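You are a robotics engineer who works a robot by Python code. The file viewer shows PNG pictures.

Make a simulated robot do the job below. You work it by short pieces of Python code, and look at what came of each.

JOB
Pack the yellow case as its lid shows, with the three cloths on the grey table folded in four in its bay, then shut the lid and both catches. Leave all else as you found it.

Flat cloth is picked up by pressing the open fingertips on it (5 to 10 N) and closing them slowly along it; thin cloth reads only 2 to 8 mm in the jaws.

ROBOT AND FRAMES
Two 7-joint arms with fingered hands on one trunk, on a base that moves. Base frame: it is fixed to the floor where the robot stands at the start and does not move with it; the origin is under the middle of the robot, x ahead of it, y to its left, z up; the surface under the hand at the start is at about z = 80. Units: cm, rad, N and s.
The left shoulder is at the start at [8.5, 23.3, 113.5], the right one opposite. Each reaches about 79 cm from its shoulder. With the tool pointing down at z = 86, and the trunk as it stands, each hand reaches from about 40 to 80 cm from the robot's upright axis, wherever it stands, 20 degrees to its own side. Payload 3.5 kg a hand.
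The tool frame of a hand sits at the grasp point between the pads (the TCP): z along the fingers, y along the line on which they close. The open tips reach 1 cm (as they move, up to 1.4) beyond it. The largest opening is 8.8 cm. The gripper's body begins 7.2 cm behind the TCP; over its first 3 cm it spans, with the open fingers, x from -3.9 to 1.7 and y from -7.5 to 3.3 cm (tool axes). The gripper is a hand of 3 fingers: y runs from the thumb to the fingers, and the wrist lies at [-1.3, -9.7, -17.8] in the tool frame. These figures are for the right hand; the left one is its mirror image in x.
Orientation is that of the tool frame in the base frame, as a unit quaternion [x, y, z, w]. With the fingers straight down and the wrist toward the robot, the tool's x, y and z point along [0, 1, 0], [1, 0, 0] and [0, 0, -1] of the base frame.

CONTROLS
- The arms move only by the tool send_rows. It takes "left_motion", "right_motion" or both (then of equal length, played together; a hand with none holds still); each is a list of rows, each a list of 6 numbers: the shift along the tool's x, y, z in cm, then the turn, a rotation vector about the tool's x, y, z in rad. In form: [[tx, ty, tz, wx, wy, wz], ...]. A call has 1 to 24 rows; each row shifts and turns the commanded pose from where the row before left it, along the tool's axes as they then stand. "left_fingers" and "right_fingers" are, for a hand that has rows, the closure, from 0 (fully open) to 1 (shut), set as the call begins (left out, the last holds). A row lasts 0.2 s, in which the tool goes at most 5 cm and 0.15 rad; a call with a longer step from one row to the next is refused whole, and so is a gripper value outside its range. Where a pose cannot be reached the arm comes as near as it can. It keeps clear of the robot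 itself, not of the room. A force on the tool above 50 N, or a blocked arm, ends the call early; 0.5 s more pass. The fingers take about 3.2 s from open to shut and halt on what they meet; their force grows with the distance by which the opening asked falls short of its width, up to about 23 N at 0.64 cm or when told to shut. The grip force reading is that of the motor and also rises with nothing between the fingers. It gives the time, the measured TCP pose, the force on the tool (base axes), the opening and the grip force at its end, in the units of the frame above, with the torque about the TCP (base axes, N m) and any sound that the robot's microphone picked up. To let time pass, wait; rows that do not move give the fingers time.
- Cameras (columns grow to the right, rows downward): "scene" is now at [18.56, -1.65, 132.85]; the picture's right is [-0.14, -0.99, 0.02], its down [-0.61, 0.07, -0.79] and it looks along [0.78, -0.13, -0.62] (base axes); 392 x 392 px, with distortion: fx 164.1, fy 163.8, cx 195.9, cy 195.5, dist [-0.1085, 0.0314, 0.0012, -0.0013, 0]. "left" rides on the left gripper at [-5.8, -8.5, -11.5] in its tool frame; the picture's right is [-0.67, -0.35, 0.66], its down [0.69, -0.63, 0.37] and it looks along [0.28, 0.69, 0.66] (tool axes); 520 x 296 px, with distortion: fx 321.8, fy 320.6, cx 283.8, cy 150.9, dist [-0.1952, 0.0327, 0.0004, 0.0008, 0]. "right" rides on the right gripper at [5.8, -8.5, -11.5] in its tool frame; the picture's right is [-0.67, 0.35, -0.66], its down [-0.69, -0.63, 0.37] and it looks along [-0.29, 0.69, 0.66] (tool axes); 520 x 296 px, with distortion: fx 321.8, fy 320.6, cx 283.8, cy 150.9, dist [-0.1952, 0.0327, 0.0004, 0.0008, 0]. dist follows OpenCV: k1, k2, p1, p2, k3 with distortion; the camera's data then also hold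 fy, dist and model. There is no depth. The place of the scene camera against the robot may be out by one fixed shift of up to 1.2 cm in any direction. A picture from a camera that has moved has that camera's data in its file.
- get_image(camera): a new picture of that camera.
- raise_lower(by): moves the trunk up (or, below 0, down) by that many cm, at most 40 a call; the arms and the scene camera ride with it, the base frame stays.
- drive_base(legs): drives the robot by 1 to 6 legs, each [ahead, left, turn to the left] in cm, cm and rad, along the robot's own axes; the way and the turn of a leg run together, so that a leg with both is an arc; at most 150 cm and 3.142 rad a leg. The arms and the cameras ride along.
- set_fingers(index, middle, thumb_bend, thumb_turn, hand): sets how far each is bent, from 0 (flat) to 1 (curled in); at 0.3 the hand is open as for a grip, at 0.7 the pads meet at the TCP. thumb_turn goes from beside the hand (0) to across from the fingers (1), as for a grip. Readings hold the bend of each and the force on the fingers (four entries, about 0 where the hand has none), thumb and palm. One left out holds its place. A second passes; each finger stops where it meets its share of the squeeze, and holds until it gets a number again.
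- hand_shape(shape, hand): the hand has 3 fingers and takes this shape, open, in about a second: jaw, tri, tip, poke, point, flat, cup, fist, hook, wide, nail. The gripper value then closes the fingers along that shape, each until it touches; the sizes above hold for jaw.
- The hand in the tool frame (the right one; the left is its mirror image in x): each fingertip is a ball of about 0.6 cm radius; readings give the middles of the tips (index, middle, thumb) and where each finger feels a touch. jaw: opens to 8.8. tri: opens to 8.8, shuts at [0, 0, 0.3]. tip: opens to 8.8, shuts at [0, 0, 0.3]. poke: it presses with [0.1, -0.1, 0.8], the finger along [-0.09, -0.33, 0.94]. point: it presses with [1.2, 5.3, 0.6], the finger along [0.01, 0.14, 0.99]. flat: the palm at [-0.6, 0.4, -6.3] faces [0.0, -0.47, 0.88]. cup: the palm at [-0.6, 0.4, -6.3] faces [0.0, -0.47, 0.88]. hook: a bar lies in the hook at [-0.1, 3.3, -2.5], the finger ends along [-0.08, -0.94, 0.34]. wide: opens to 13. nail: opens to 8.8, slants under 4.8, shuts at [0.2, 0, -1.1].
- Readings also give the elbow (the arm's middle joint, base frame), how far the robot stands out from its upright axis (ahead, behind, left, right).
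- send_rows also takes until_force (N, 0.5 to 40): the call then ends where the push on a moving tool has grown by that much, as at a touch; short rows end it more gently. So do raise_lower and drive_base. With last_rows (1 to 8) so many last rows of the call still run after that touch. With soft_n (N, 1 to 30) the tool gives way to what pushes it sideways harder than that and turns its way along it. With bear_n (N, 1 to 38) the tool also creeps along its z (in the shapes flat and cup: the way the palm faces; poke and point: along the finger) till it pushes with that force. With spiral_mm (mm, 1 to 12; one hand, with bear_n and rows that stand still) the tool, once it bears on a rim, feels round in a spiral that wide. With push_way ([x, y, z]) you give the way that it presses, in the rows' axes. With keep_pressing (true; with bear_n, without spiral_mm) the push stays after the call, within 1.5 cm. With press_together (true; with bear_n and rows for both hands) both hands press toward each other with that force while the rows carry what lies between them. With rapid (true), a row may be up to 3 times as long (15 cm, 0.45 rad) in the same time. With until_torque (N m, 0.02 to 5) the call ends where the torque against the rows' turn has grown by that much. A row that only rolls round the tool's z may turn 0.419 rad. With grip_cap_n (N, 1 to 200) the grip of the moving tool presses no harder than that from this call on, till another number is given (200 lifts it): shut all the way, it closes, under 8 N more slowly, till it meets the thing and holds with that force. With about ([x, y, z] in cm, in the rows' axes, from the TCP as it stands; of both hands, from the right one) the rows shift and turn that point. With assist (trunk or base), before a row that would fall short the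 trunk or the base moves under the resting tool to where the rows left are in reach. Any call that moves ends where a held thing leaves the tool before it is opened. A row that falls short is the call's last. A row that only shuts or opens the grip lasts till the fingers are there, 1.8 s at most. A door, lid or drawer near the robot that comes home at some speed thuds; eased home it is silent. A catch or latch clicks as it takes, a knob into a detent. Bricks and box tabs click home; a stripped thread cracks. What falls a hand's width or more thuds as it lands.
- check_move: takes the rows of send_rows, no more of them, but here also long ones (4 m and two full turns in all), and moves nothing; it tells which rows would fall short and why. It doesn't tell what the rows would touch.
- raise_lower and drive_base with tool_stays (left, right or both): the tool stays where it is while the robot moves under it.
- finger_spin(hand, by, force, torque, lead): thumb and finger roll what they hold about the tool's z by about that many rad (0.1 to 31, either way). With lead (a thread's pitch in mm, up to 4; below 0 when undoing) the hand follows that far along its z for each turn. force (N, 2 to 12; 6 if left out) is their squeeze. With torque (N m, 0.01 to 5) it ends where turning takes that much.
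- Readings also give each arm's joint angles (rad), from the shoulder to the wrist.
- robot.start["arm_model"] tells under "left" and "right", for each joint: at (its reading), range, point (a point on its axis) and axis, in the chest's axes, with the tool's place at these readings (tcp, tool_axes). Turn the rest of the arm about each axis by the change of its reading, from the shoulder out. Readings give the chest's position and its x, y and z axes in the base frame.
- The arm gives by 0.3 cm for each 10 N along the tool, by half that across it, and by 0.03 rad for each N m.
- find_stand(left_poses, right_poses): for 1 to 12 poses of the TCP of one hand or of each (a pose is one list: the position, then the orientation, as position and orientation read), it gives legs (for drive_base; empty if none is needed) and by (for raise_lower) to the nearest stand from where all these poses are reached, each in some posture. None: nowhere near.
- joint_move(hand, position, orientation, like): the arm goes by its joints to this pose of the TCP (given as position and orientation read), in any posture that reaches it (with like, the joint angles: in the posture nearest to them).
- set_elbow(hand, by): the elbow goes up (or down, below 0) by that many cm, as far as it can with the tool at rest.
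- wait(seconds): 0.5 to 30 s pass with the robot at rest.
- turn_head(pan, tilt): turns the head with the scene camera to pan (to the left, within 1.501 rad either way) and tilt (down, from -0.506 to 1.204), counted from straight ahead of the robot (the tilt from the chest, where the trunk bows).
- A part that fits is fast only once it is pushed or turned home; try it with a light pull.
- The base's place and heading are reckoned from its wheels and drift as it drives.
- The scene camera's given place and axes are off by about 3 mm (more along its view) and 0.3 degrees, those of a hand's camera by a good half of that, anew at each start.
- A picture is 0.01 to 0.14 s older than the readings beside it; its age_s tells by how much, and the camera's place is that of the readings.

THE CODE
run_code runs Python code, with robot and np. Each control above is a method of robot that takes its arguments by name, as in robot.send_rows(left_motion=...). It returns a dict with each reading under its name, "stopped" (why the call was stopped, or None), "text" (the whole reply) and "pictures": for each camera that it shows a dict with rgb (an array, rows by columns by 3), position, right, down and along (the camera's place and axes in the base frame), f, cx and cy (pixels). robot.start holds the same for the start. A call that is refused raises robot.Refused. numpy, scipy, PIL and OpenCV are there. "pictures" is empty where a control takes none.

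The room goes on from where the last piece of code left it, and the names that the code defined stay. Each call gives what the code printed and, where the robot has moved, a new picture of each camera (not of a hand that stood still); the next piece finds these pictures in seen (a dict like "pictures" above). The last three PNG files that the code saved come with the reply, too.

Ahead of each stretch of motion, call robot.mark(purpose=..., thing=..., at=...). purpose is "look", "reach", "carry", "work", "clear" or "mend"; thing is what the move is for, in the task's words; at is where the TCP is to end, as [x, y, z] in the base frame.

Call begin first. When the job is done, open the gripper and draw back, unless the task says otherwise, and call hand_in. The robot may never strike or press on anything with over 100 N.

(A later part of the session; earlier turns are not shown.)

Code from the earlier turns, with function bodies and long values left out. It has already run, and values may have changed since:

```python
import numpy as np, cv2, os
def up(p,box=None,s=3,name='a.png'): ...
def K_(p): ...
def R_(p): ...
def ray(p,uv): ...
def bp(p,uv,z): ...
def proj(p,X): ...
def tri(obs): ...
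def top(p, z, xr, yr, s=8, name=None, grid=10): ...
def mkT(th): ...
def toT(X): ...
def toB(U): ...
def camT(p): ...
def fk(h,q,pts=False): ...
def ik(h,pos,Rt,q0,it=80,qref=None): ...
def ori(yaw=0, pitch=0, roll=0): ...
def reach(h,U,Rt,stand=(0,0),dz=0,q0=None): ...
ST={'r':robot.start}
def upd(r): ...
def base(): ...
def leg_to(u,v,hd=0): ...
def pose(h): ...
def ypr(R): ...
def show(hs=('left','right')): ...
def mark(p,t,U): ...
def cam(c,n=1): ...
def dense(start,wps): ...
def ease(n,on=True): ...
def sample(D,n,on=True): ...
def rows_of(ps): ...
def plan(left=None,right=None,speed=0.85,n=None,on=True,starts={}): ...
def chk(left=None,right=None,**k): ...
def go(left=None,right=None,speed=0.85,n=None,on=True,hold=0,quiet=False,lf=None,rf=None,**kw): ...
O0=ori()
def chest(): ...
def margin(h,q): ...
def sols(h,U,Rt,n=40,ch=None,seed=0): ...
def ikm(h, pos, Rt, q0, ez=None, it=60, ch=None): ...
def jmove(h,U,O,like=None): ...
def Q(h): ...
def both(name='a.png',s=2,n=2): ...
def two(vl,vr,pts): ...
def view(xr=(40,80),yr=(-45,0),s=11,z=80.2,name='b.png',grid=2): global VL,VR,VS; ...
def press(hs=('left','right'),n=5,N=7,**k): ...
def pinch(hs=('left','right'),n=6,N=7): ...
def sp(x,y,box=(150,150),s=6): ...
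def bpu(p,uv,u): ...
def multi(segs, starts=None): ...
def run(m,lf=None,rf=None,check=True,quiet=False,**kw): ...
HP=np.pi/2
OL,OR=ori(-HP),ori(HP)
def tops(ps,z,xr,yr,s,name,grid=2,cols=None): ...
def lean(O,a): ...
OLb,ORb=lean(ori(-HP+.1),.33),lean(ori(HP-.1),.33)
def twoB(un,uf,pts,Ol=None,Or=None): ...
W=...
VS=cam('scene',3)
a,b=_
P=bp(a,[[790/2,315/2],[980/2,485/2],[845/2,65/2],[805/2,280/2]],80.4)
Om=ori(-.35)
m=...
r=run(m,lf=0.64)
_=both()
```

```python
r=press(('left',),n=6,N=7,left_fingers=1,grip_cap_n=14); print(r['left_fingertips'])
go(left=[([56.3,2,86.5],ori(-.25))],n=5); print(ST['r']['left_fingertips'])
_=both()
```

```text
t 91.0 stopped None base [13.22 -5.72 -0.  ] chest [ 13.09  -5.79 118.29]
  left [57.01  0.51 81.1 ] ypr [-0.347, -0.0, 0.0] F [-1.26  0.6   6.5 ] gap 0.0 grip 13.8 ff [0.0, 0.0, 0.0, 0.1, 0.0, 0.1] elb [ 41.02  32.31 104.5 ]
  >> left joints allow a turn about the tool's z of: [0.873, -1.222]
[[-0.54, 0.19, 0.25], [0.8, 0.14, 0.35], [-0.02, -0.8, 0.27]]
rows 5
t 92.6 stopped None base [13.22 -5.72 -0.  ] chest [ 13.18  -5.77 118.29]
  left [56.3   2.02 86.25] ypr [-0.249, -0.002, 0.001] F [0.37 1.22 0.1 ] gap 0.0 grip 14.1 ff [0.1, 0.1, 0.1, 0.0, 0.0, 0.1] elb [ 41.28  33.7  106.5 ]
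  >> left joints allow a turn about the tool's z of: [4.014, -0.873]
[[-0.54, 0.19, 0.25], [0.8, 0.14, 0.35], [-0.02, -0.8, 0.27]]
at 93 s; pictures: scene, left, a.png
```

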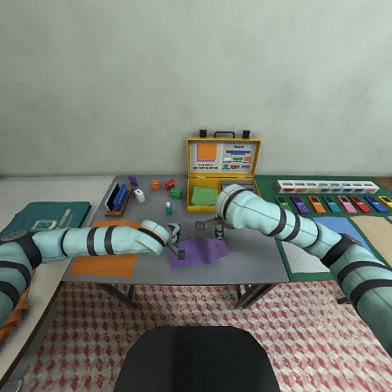

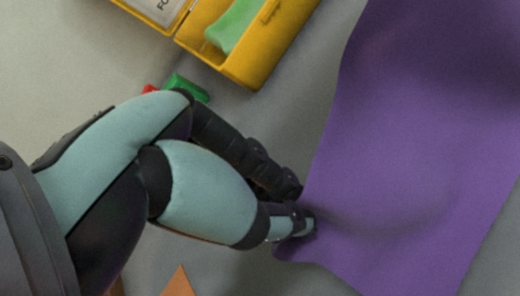

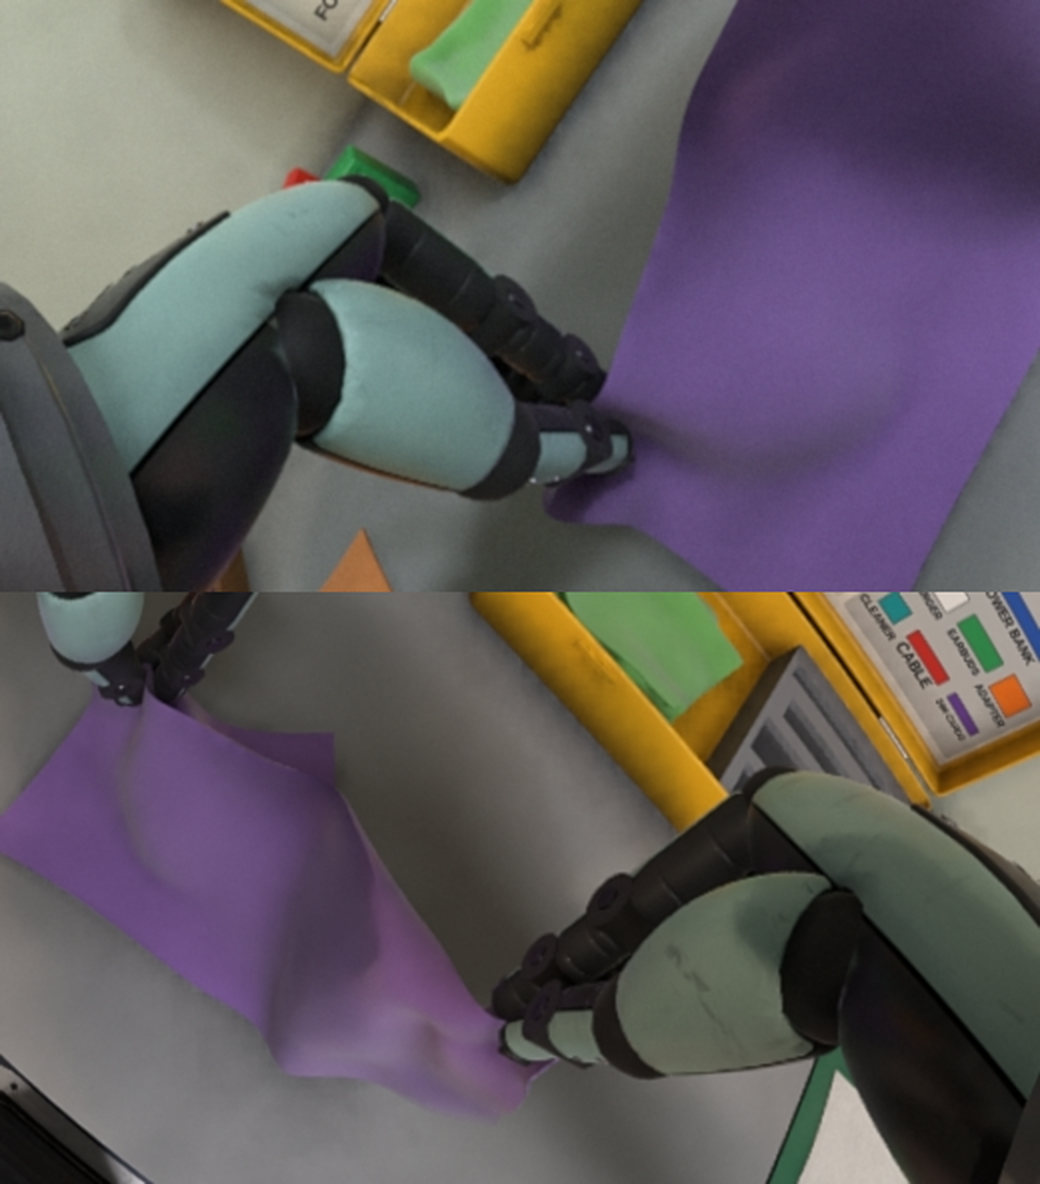

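```python
mark('work','purple cloth',[52.5,-15,96])
run(plan(left=[([55,3.5,92],ori(-.1,-.1)),([52.5,4.4,96],ori(0,-.25))],right=[([52.5,-15.2,96],ori(0,-.25))],n=8))
_=both(); VS=cam('scene',3); up(VS,(110,150,270,290),6,'b.png')
```

```text
rows 8
t 95.0 stopped None base [13.22 -5.72 -0.  ] chest [ 13.19  -5.77 118.27]
  left [52.44  4.46 96.  ] ypr [-0.0, -0.25, -0.002] F [ 0.01 -1.08 -0.6 ] gap 0.0 grip 13.6 ff [0.0, 0.0, 0.0, 0.0, 0.0, 0.1] elb [ 43.91  34.28 115.2 ]
  right [ 52.45 -15.16  95.99] ypr [0.001, -0.252, -0.001] F [1.06 3.76 0.4 ] gap 0.0 grip 23.2 ff [0.1, 0.0, 0.0, 0.0, 0.1, 0.1] elb [ 42.45 -42.93 105.8 ]
  >> left joints allow a turn about the tool's z of: [2.443, -1.571]
  >> right joints allow a turn about the tool's z of: [1.571, -2.443]
at 96 s; pictures: scene, right, left, a.png, b.png
```

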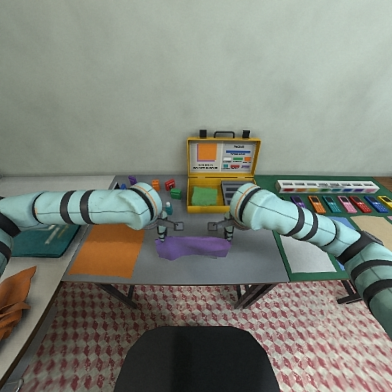

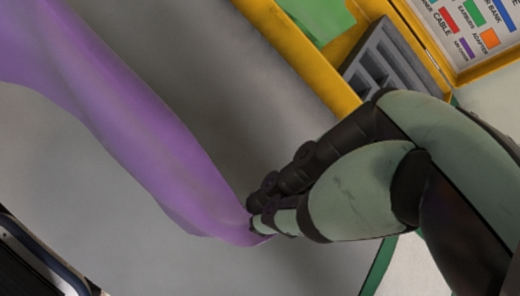

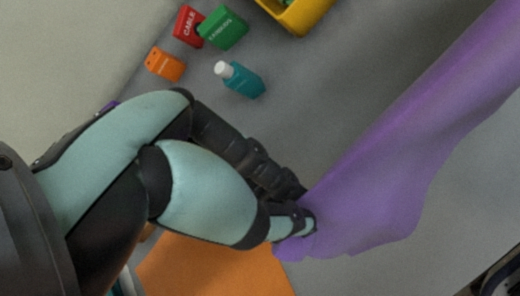

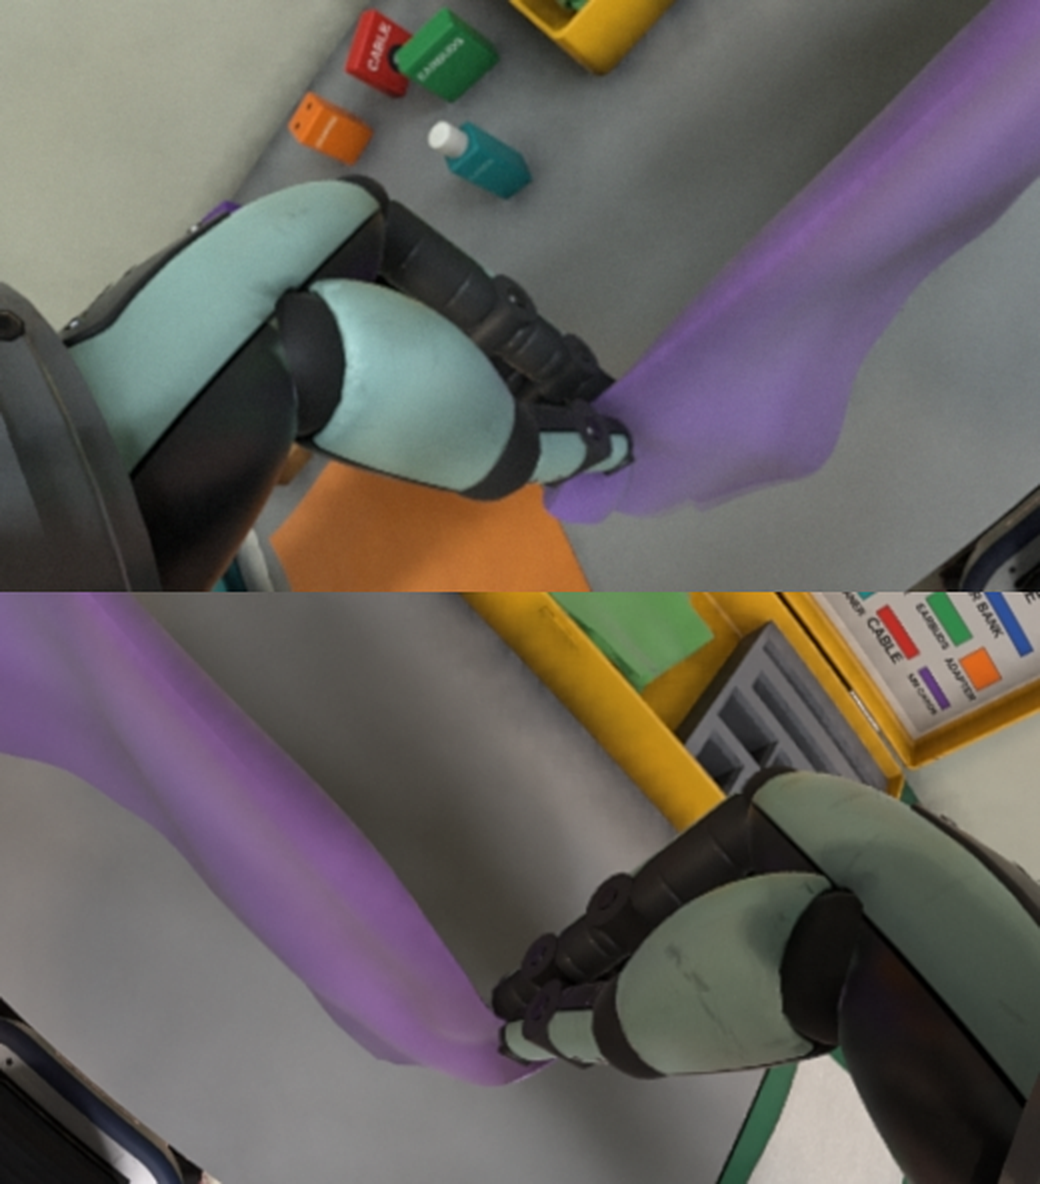

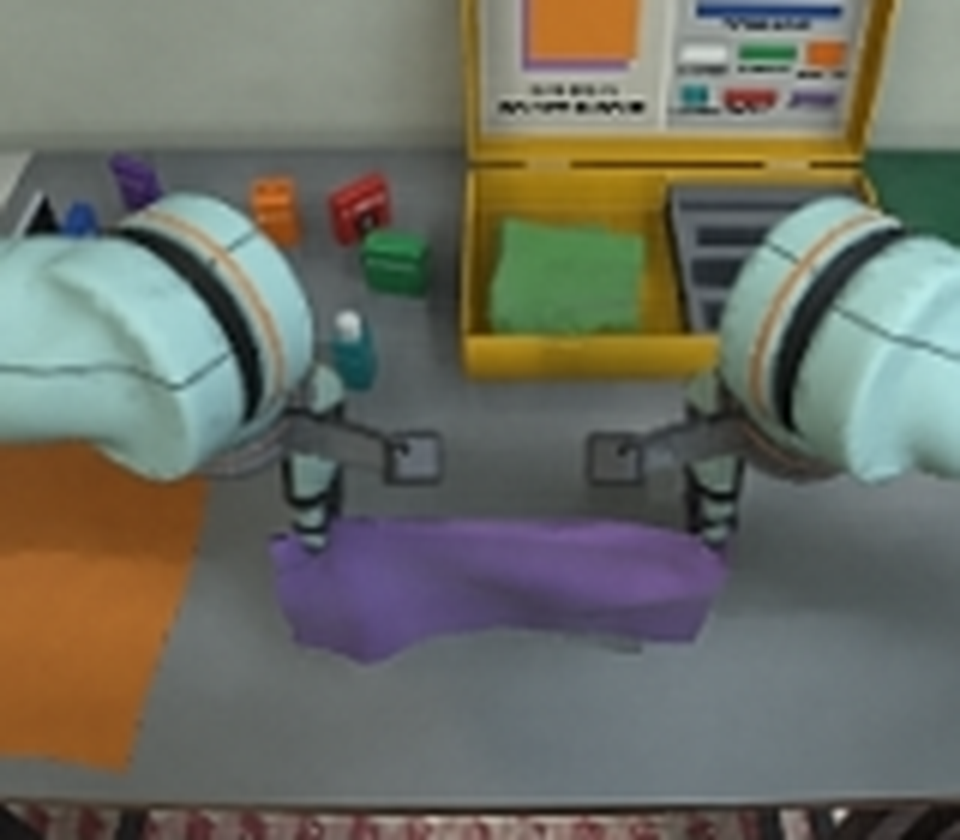

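```python
mark('work','purple cloth',[66,-19.4,82])
m=multi([dict(**two(0,-19.4,[(50,95.5,-.35)]),n=4),dict(**two(0,-19.4,[(54,92.3,-.35),(58.5,88.7,-.4),(62.5,85.2,-.45),(66,81.9,-.5)]),n=13)])
run(m)
_=both(); view(xr=(48,76),yr=(-28,6),s=14,z=80.5,grid=2)
```

```text
rows 17
t 99.7 stopped None base [13.22 -5.72 -0.  ] chest [ 13.27  -5.79 118.28]
  left [66.1  -0.01 81.87] ypr [-0.004, -0.501, 0.003] F [-0.21  1.55  0.8 ] gap 0.0 grip 14.1 ff [0.0, 0.1, 0.0, 0.0, 0.1, 0.0] elb [ 46.17  21.77 106.8 ]
  right [ 66.01 -19.44  81.93] ypr [-0.003, -0.5, 0.0] F [-0.17 -0.11  1.3 ] gap 0.0 grip 23.3 ff [0.0, 0.0, 0.0, 0.0, 0.0, 0.1] elb [ 41.54 -36.28 100.3 ]
  >> left joints allow a turn about the tool's z of: [1.222, -0.873]
  >> right joints allow a turn about the tool's z of: [1.222, -1.396]
at 100 s; pictures: scene, right, left, a.png, b.png
```

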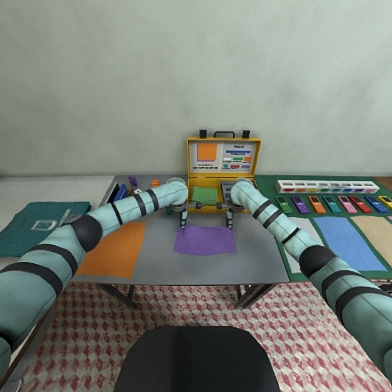

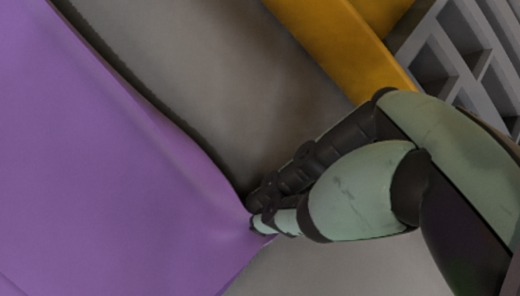

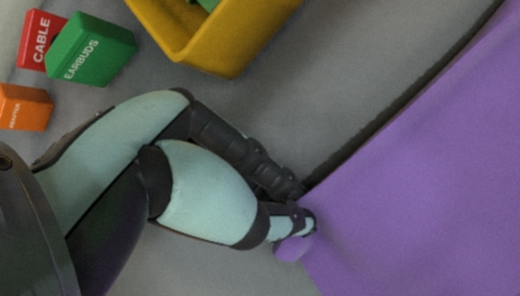

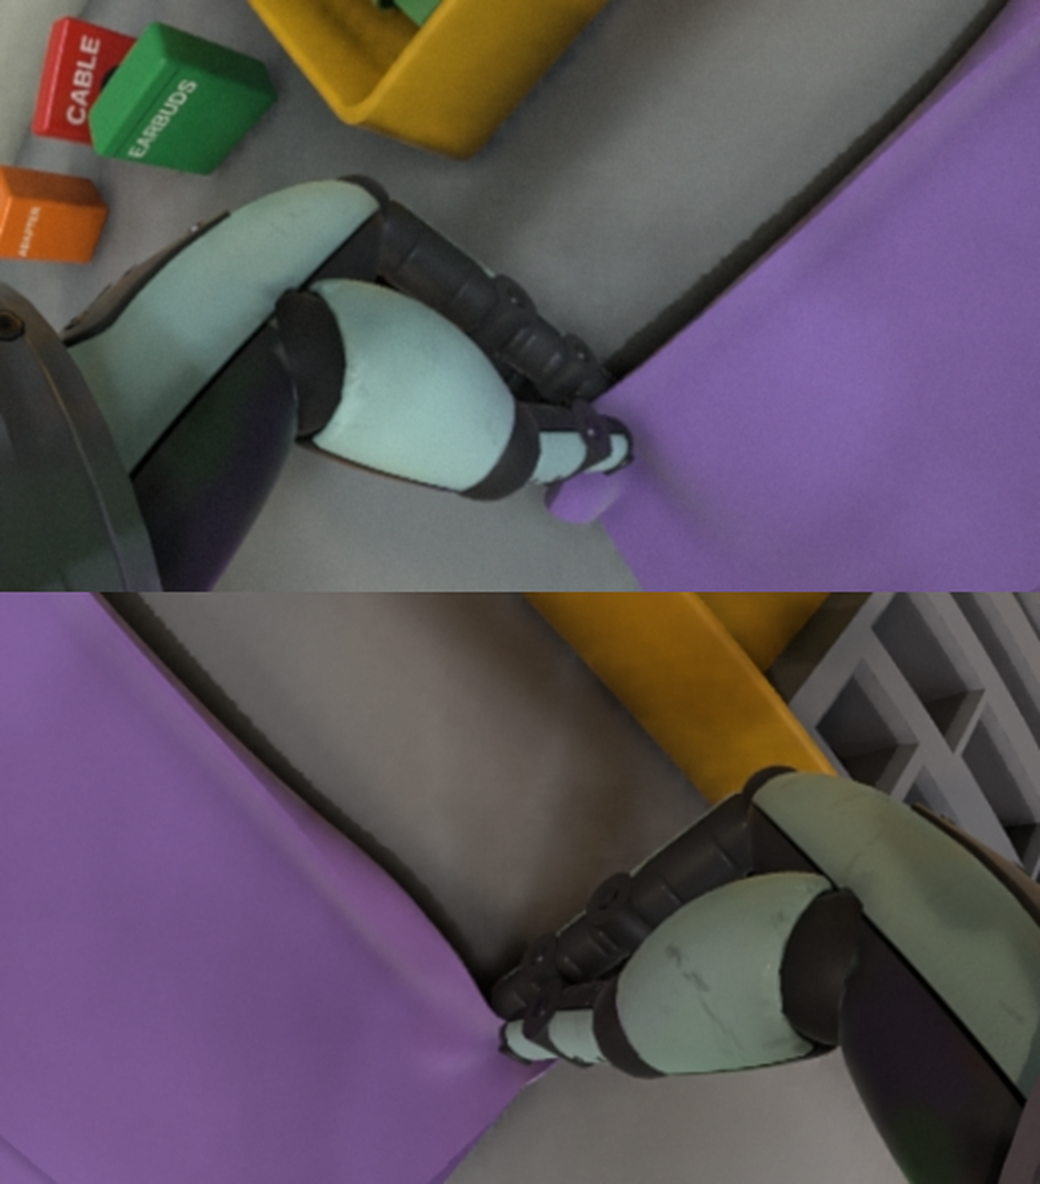

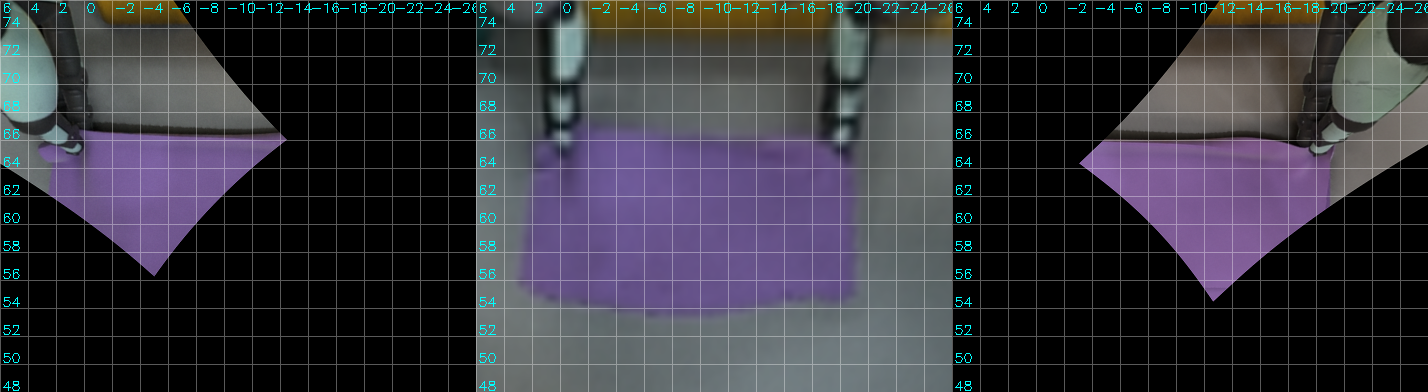

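```python
mark('reach','purple cloth',[64.6,-9,84])
m=multi([dict(left=[([65.9,0,82.9],None)],right=[([65.8,-19.4,82.9],None)],n=4,on=False),
         dict(left=[([64,0,87],ori(-.3,-.35)),([58,-3,88],ori(-1.2,-.1)),([56.6,-9,84],OL)],
              right=[([65,-19.4,87],ori(.3,-.35)),([64.6,-15,88],ori(1.2,-.1)),([64.6,-9,84],OR)])])
run(m,lf=0.64,rf=0.64)
_=both(); view(xr=(48,76),yr=(-28,6),s=14,z=80.5,grid=2)
```

```text
rows 20
t 104.2 stopped None base [13.22 -5.72 -0.  ] chest [ 13.23  -5.78 118.25]
  left [56.56 -9.1  83.98] ypr [-1.566, 0.006, 0.002] F [-0.34  0.86 -0.1 ] gap 3.21 grip 0.0 ff [0.0, 0.0, 0.0, 0.1, 0.0, 0.0] elb [ 42.99  25.53 102.5 ]
  right [64.6  -8.98 83.97] ypr [1.568, -0.0, 0.0] F [ 1.61 -0.23  0.5 ] gap 3.19 grip 0.0 ff [0.0, 0.0, 0.0, 0.1, 0.1, 0.0] elb [ 41.12 -33.54  98.9 ]
  >> left joints allow a turn about the tool's z of: [1.222, -2.094]
  >> right joints allow a turn about the tool's z of: [1.396, -0.873]
at 104 s; pictures: scene, right, left, a.png, b.png
```

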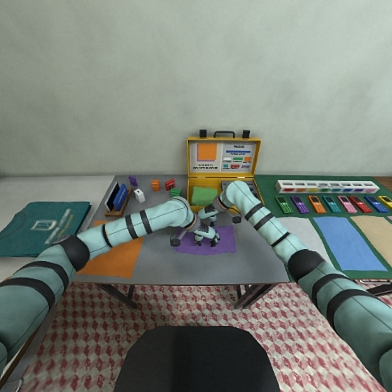

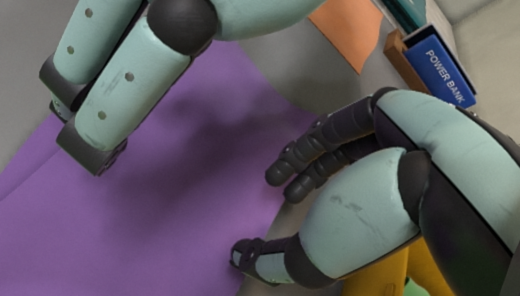

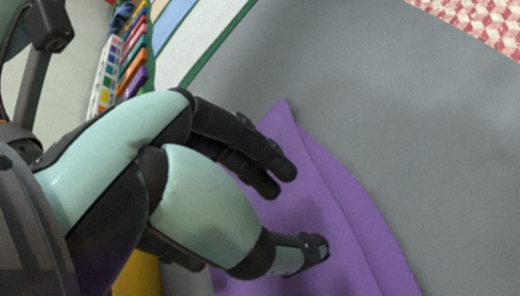

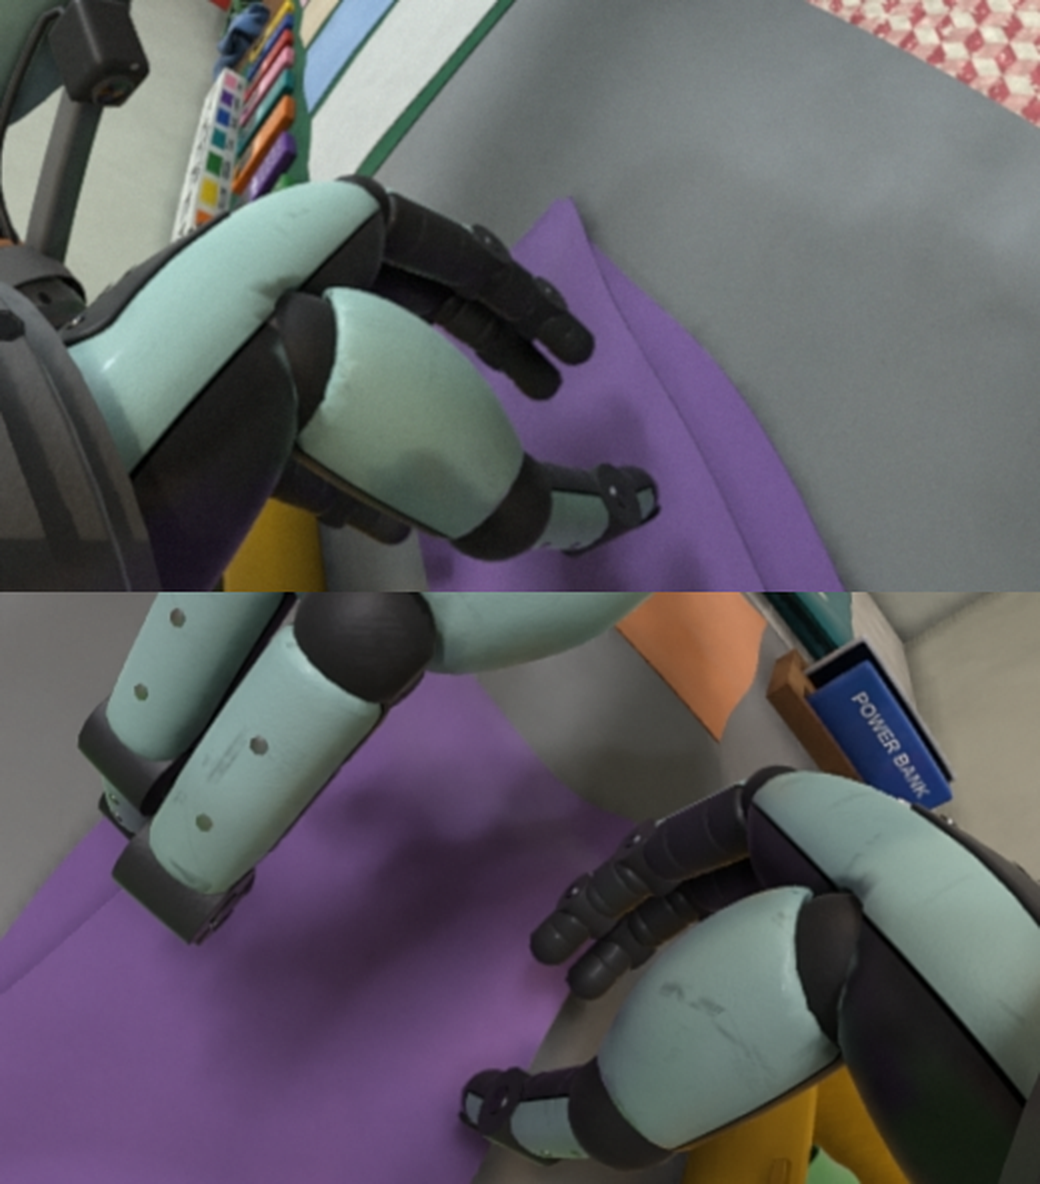

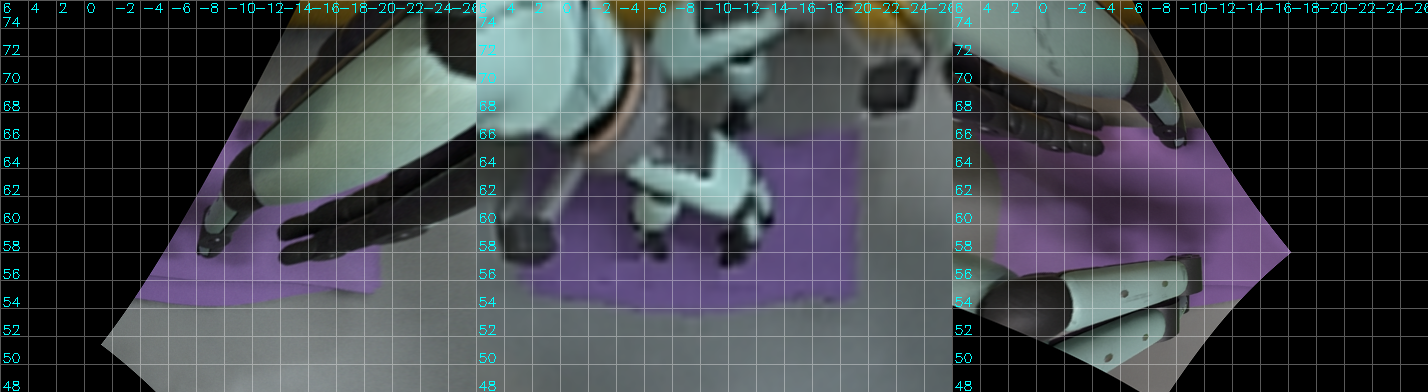

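```python
go(left=[([57.2,-8.95,81.7],OL)],right=[([65.1,-8.95,81.7],OR)],n=3,quiet=True)
press(n=5,N=7)
r=press(n=6,N=7,left_fingers=1,right_fingers=1,grip_cap_n=14); print(r['left_fingertips'],r['right_fingertips'])
mark('work','purple cloth',[65,-9,87])
go(left=[([57.25,-8.95,87],OL)],right=[([65.05,-8.95,87],OR)],n=5)
_=both(); VS=cam('scene',3); up(VS,(130,150,290,290),6,'b.png')
```

```text
t 106.6 stopped None base [13.22 -5.72 -0.  ] chest [ 13.13  -5.78 118.26]
  left [57.2  -8.91 81.09] ypr [-1.574, -0.001, 0.004] F [1.48 1.74 7.4 ] gap 3.21 grip 0.0 ff [0.0, 0.1, 0.0, 0.0, 0.0, 0.0] elb [ 42.47  24.7  101.3 ]
  right [65.11 -9.   81.08] ypr [1.568, -0.002, -0.001] F [ 0.49 -1.24  5.2 ] gap 3.19 grip 0.0 ff [0.0, 0.0, 0.1, 0.0, 0.0, 0.0] elb [ 40.94 -32.57  98.5 ]
  >> left joints allow a turn about the tool's z of: [1.222, -2.094]
  >> right joints allow a turn about the tool's z of: [1.396, -0.698]
t 109.7 stopped None base [13.22 -5.72 -0.  ] chest [ 13.05  -5.82 118.26]
  left [57.2  -8.96 81.17] ypr [-1.574, -0.003, 0.003] F [ 1.03 -0.27  8.  ] gap 0.0 grip 13.3 ff [0.0, 0.0, 0.1, 0.0, 0.0, 0.0] elb [ 42.53  24.61 101.4 ]
  right [65.05 -9.04 81.17] ypr [1.568, -0.002, -0.001] F [ 0.14 -0.39  6.5 ] gap 0.0 grip 14.2 ff [0.1, 0.1, 0.0, 0.1, 0.0, 0.1] elb [ 40.94 -32.57  98.5 ]
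  >> left joints allow a turn about the tool's z of: [1.222, -2.094]
  >> right joints allow a turn about the tool's z of: [1.396, -0.698]
[[-0.5, 0.1, 0.26], [0.83, 0.26, 0.38], [0.13, -1.04, 0.32]] [[0.38, 0.34, 0.4], [-1.1, 0.17, 0.43], [0.02, -0.95, 0.38]]
rows 5
t 111.2 stopped None base [13.22 -5.72 -0.  ] chest [ 13.24  -5.79 118.24]
  left [57.32 -8.86 86.69] ypr [-1.574, -0.005, 0.003] F [0.44 0.06 0.5 ] gap 0.0 grip 13.6 ff [0.0, 0.0, 0.1, 0.0, 0.1, 0.0] elb [ 43.96  25.71 104.2 ]
  right [65.12 -8.98 86.71] ypr [1.576, -0.002, -0.001] F [ 1.5  -0.07 -0.3 ] gap 0.0 grip 13.8 ff [0.1, 0.1, 0.0, 0.0, 0.0, 0.1] elb [ 42.15 -33.8  100.2 ]
  >> left joints allow a turn about the tool's z of: [1.222, -2.269]
  >> right joints allow a turn about the tool's z of: [1.396, -0.873]
at 111 s; pictures: scene, right, left, a.png, b.png
```

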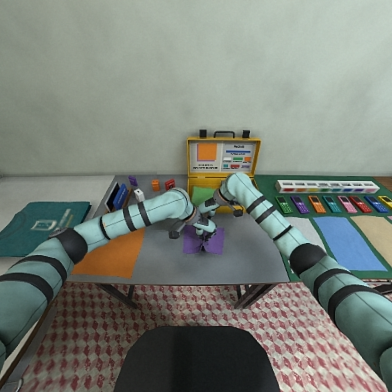

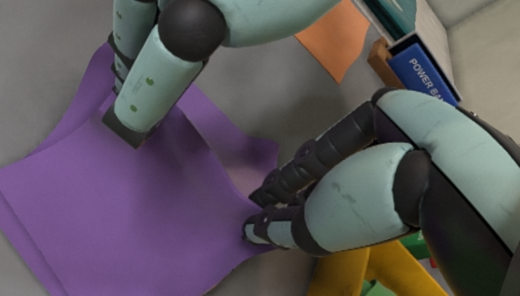

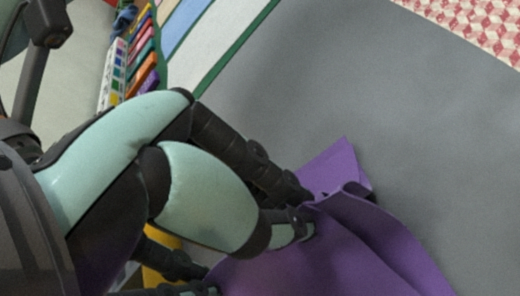

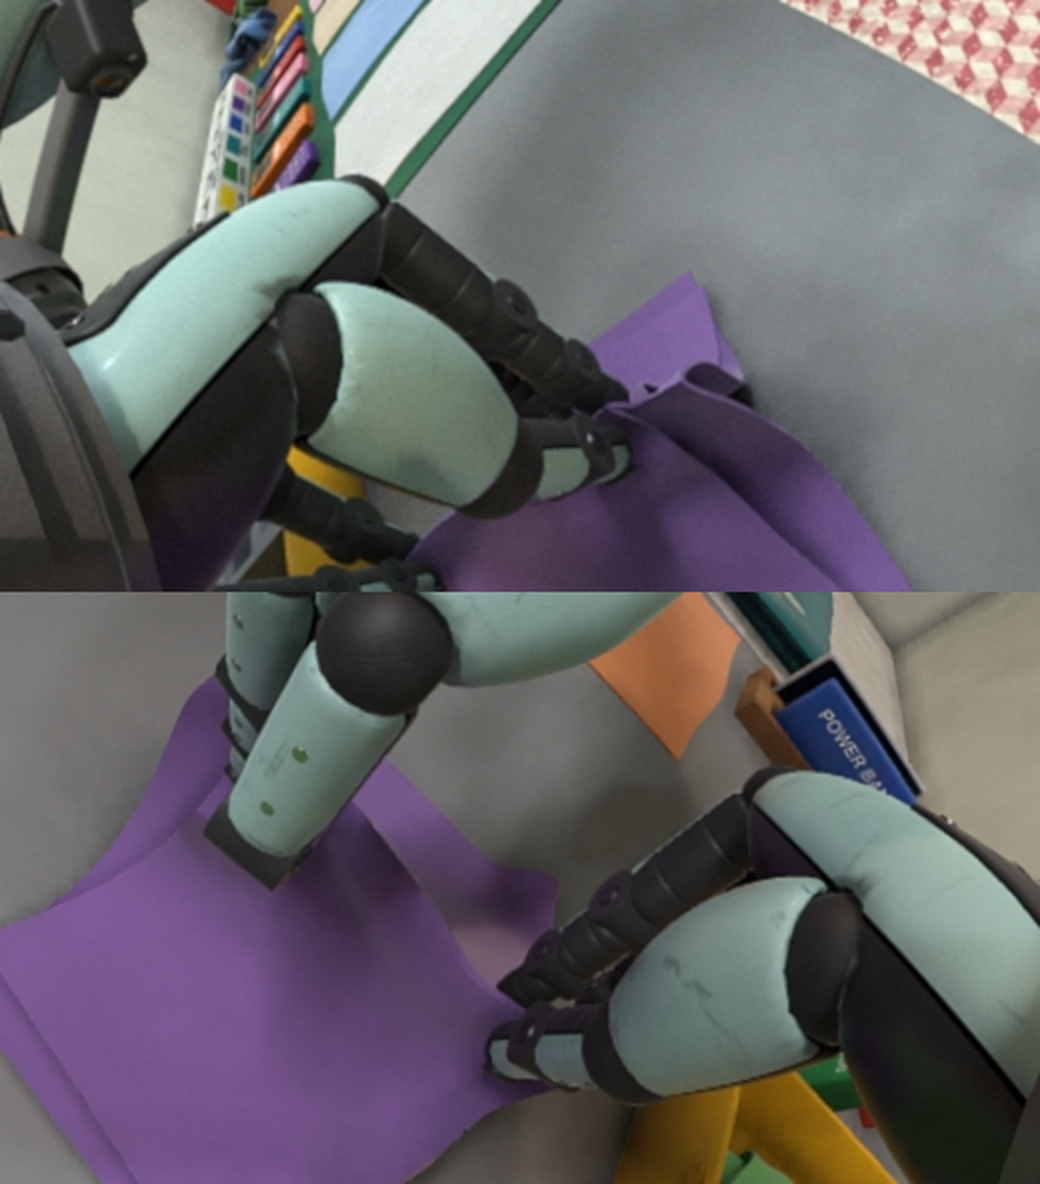

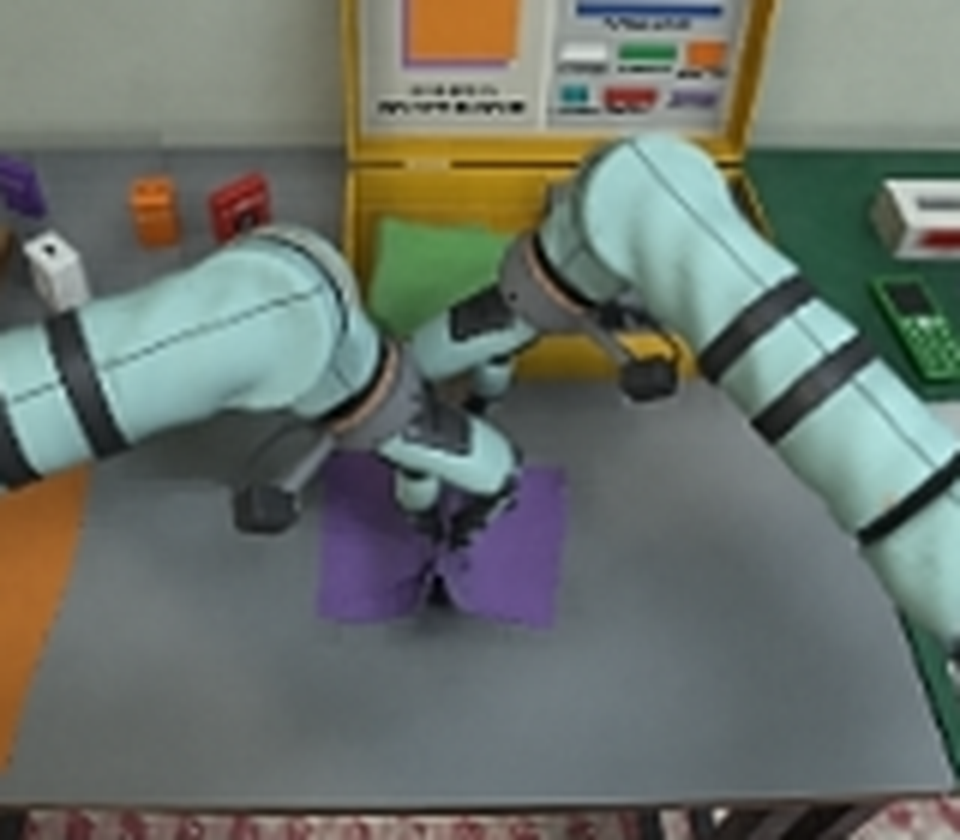

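```python
mark('carry','purple cloth',[79,-23,100])
m=plan(left=[([57.5,-9.3,93],lean(OL,.1)),([60,-15,99.5],lean(ori(-HP+.05),.25)),([64,-23,100],OLb)],right=[([65.2,-9.3,93],lean(OR,.1)),([67.65,-15,99.5],lean(ori(HP-.05),.25)),([71.6,-23,100],ORb)],n=10)
r=run(m)
if r is not None:
    upd(robot.drive_base(legs=[[9,0,0]])); show()
_=both(); VS=cam('scene',3); up(VS,(150,120,310,260),6,'b.png')
```

```text
rows 10
t 114.4 stopped None base [13.22 -5.72 -0.  ] chest [ 13.28  -5.92 118.24]
  left [ 64.1  -22.98 100.01] ypr [-1.478, 0.033, 0.322] F [0.48 1.42 0.  ] gap 0.0 grip 14.2 ff [0.0, 0.0, 0.0, 0.1, 0.1, 0.0] elb [ 48.13  13.42 112.6 ]
  right [ 71.62 -23.    99.97] ypr [1.479, 0.032, -0.326] F [-0.2   0.83  0.1 ] gap 0.0 grip 14.1 ff [0.0, 0.0, 0.0, 0.0, 0.0, 0.0] elb [ 41.95 -42.54 104.5 ]
  >> left joints allow a turn about the tool's z of: [0.873, -1.745]
  >> right joints allow a turn about the tool's z of: [1.396, -2.618]
t 116.2 stopped None base [21.52 -5.21 -0.  ] chest [ 22.45  -5.87 118.24]
  left [ 73.14 -23.   100.01] ypr [-1.469, 0.032, 0.323] F [1.32 0.54 0.1 ] gap 0.0 grip 13.8 ff [0.1, 0.0, 0.0, 0.0, 0.0, 0.0] elb [ 57.2   13.45 112.7 ]
  right [ 80.65 -22.99  99.92] ypr [1.477, 0.035, -0.325] F [ 0.71  1.09 -0.8 ] gap 0.0 grip 14.0 ff [0.1, 0.0, 0.0, 0.1, 0.0, 0.1] elb [ 50.94 -42.58 104.4 ]
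at 117 s; pictures: scene, right, left, a.png, b.png
```

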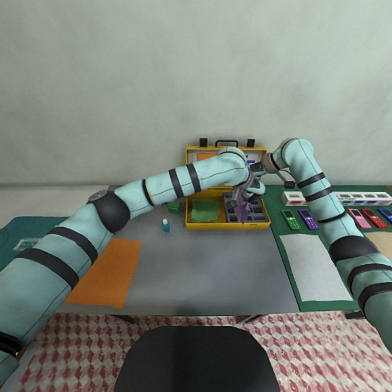

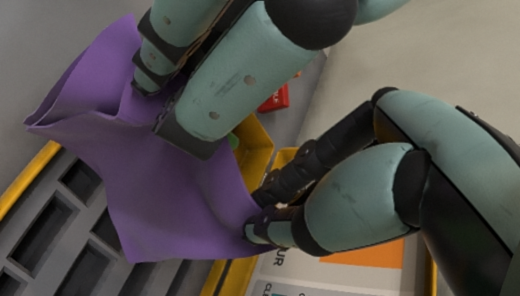

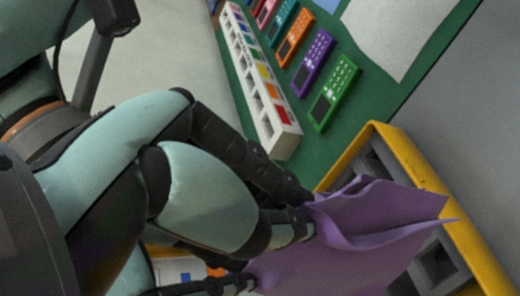

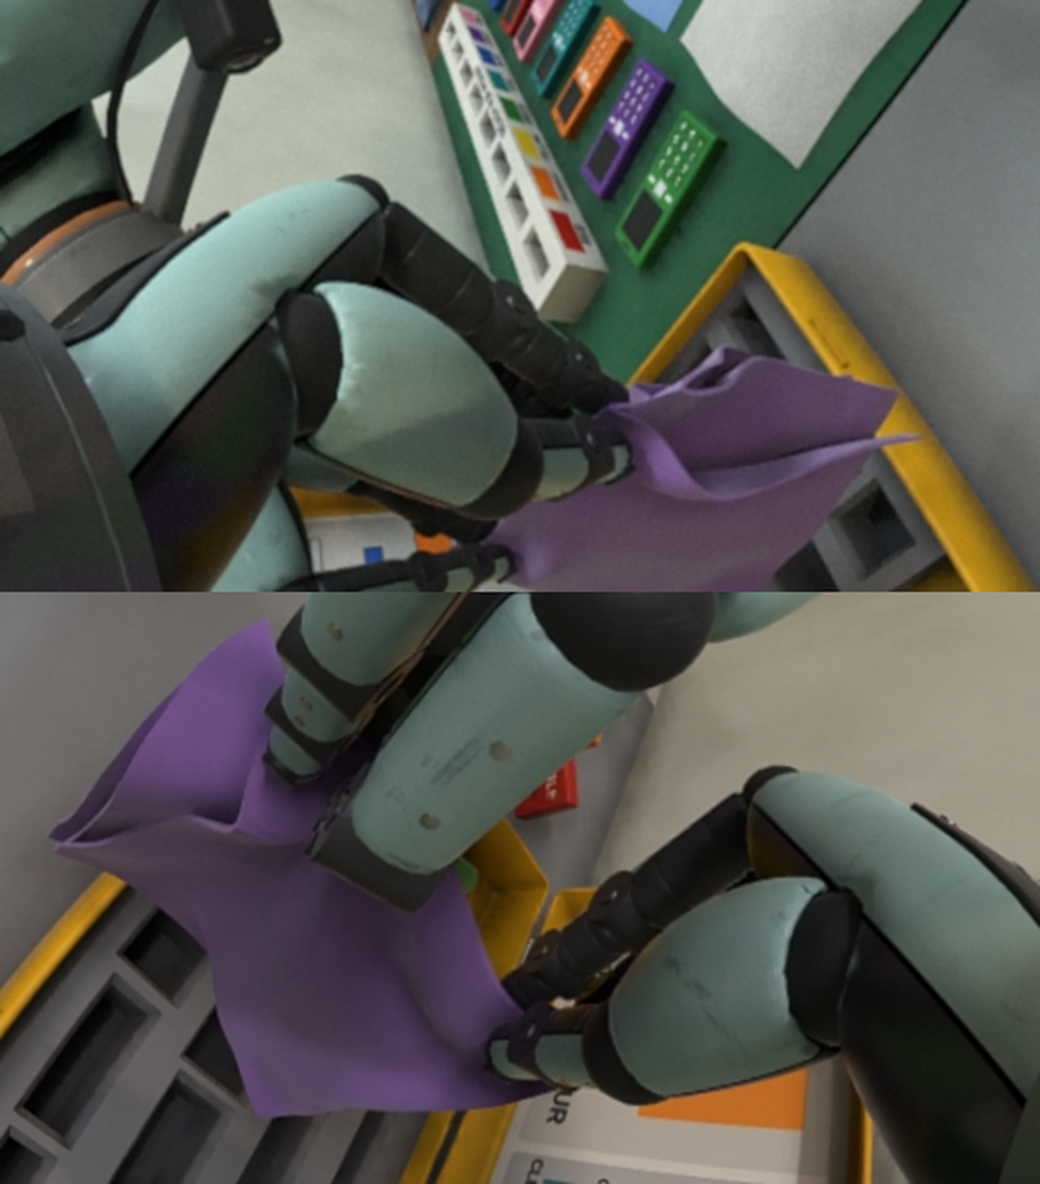

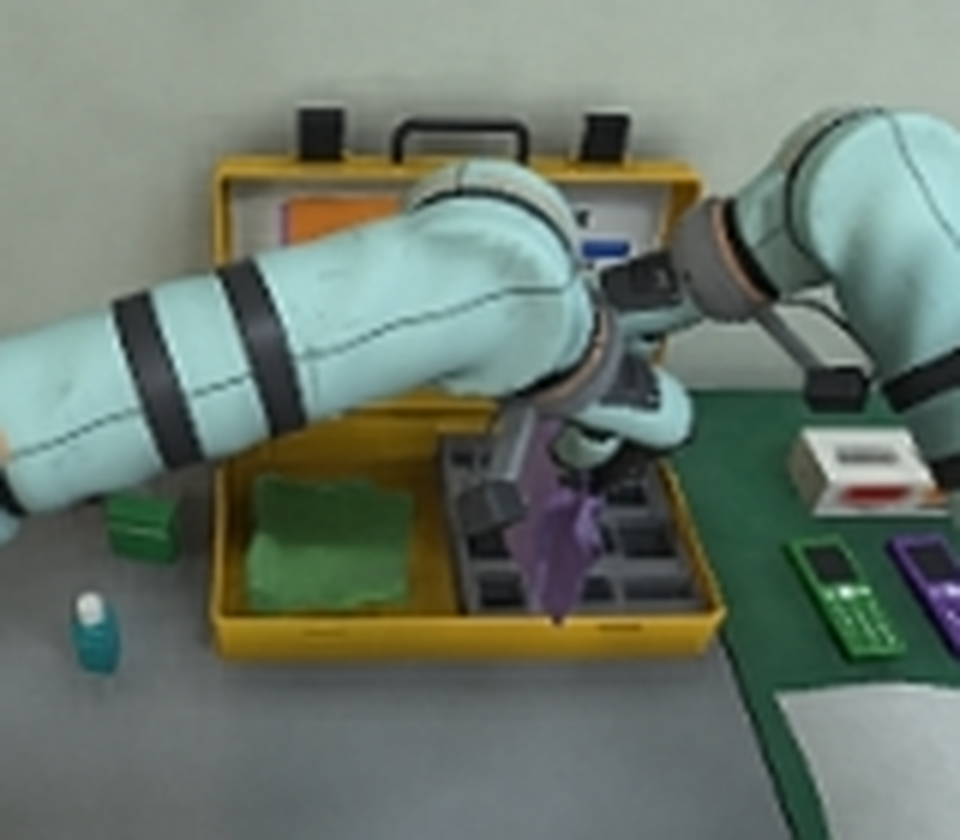

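```python
mark('carry','purple cloth',[87.9,-5.9,84.3])
m=multi([dict(**twoB(80.35,87.95,[(-26,98,0)]),n=5),dict(**twoB(80.35,87.95,[(-21,93.5,0),(-16,90.3,0),(-11,87,0),(-8,85.2,0),(-5.9,84.2,0)]),n=14)])
run(m)
_=both(); VS=cam('scene',3); up(VS,(150,130,290,250),7,'b.png')
```

```text
rows 19
t 120.9 stopped None base [21.5  -5.21 -0.  ] chest [ 22.36  -5.66 118.19]
  left [80.29 -5.69 84.15] ypr [-1.48, 0.032, 0.324] F [2.44 0.33 0.  ] gap 0.0 grip 14.1 ff [0.0, 0.0, 0.0, 0.0, 0.0, 0.0] elb [ 53.97  23.84 104.8 ]
  right [88.09 -5.71 84.13] ypr [1.478, 0.026, -0.332] F [-1.48  0.56  0.5 ] gap 0.0 grip 14.1 ff [0.0, 0.1, 0.0, 0.0, 0.1, 0.0] elb [ 55.42 -23.63 107.8 ]
  >> left joints allow a turn about the tool's z of: [0.873, -1.92]
  >> right joints allow a turn about the tool's z of: [1.396, 0.0]
at 121 s; pictures: scene, right, left, a.png, b.png
```

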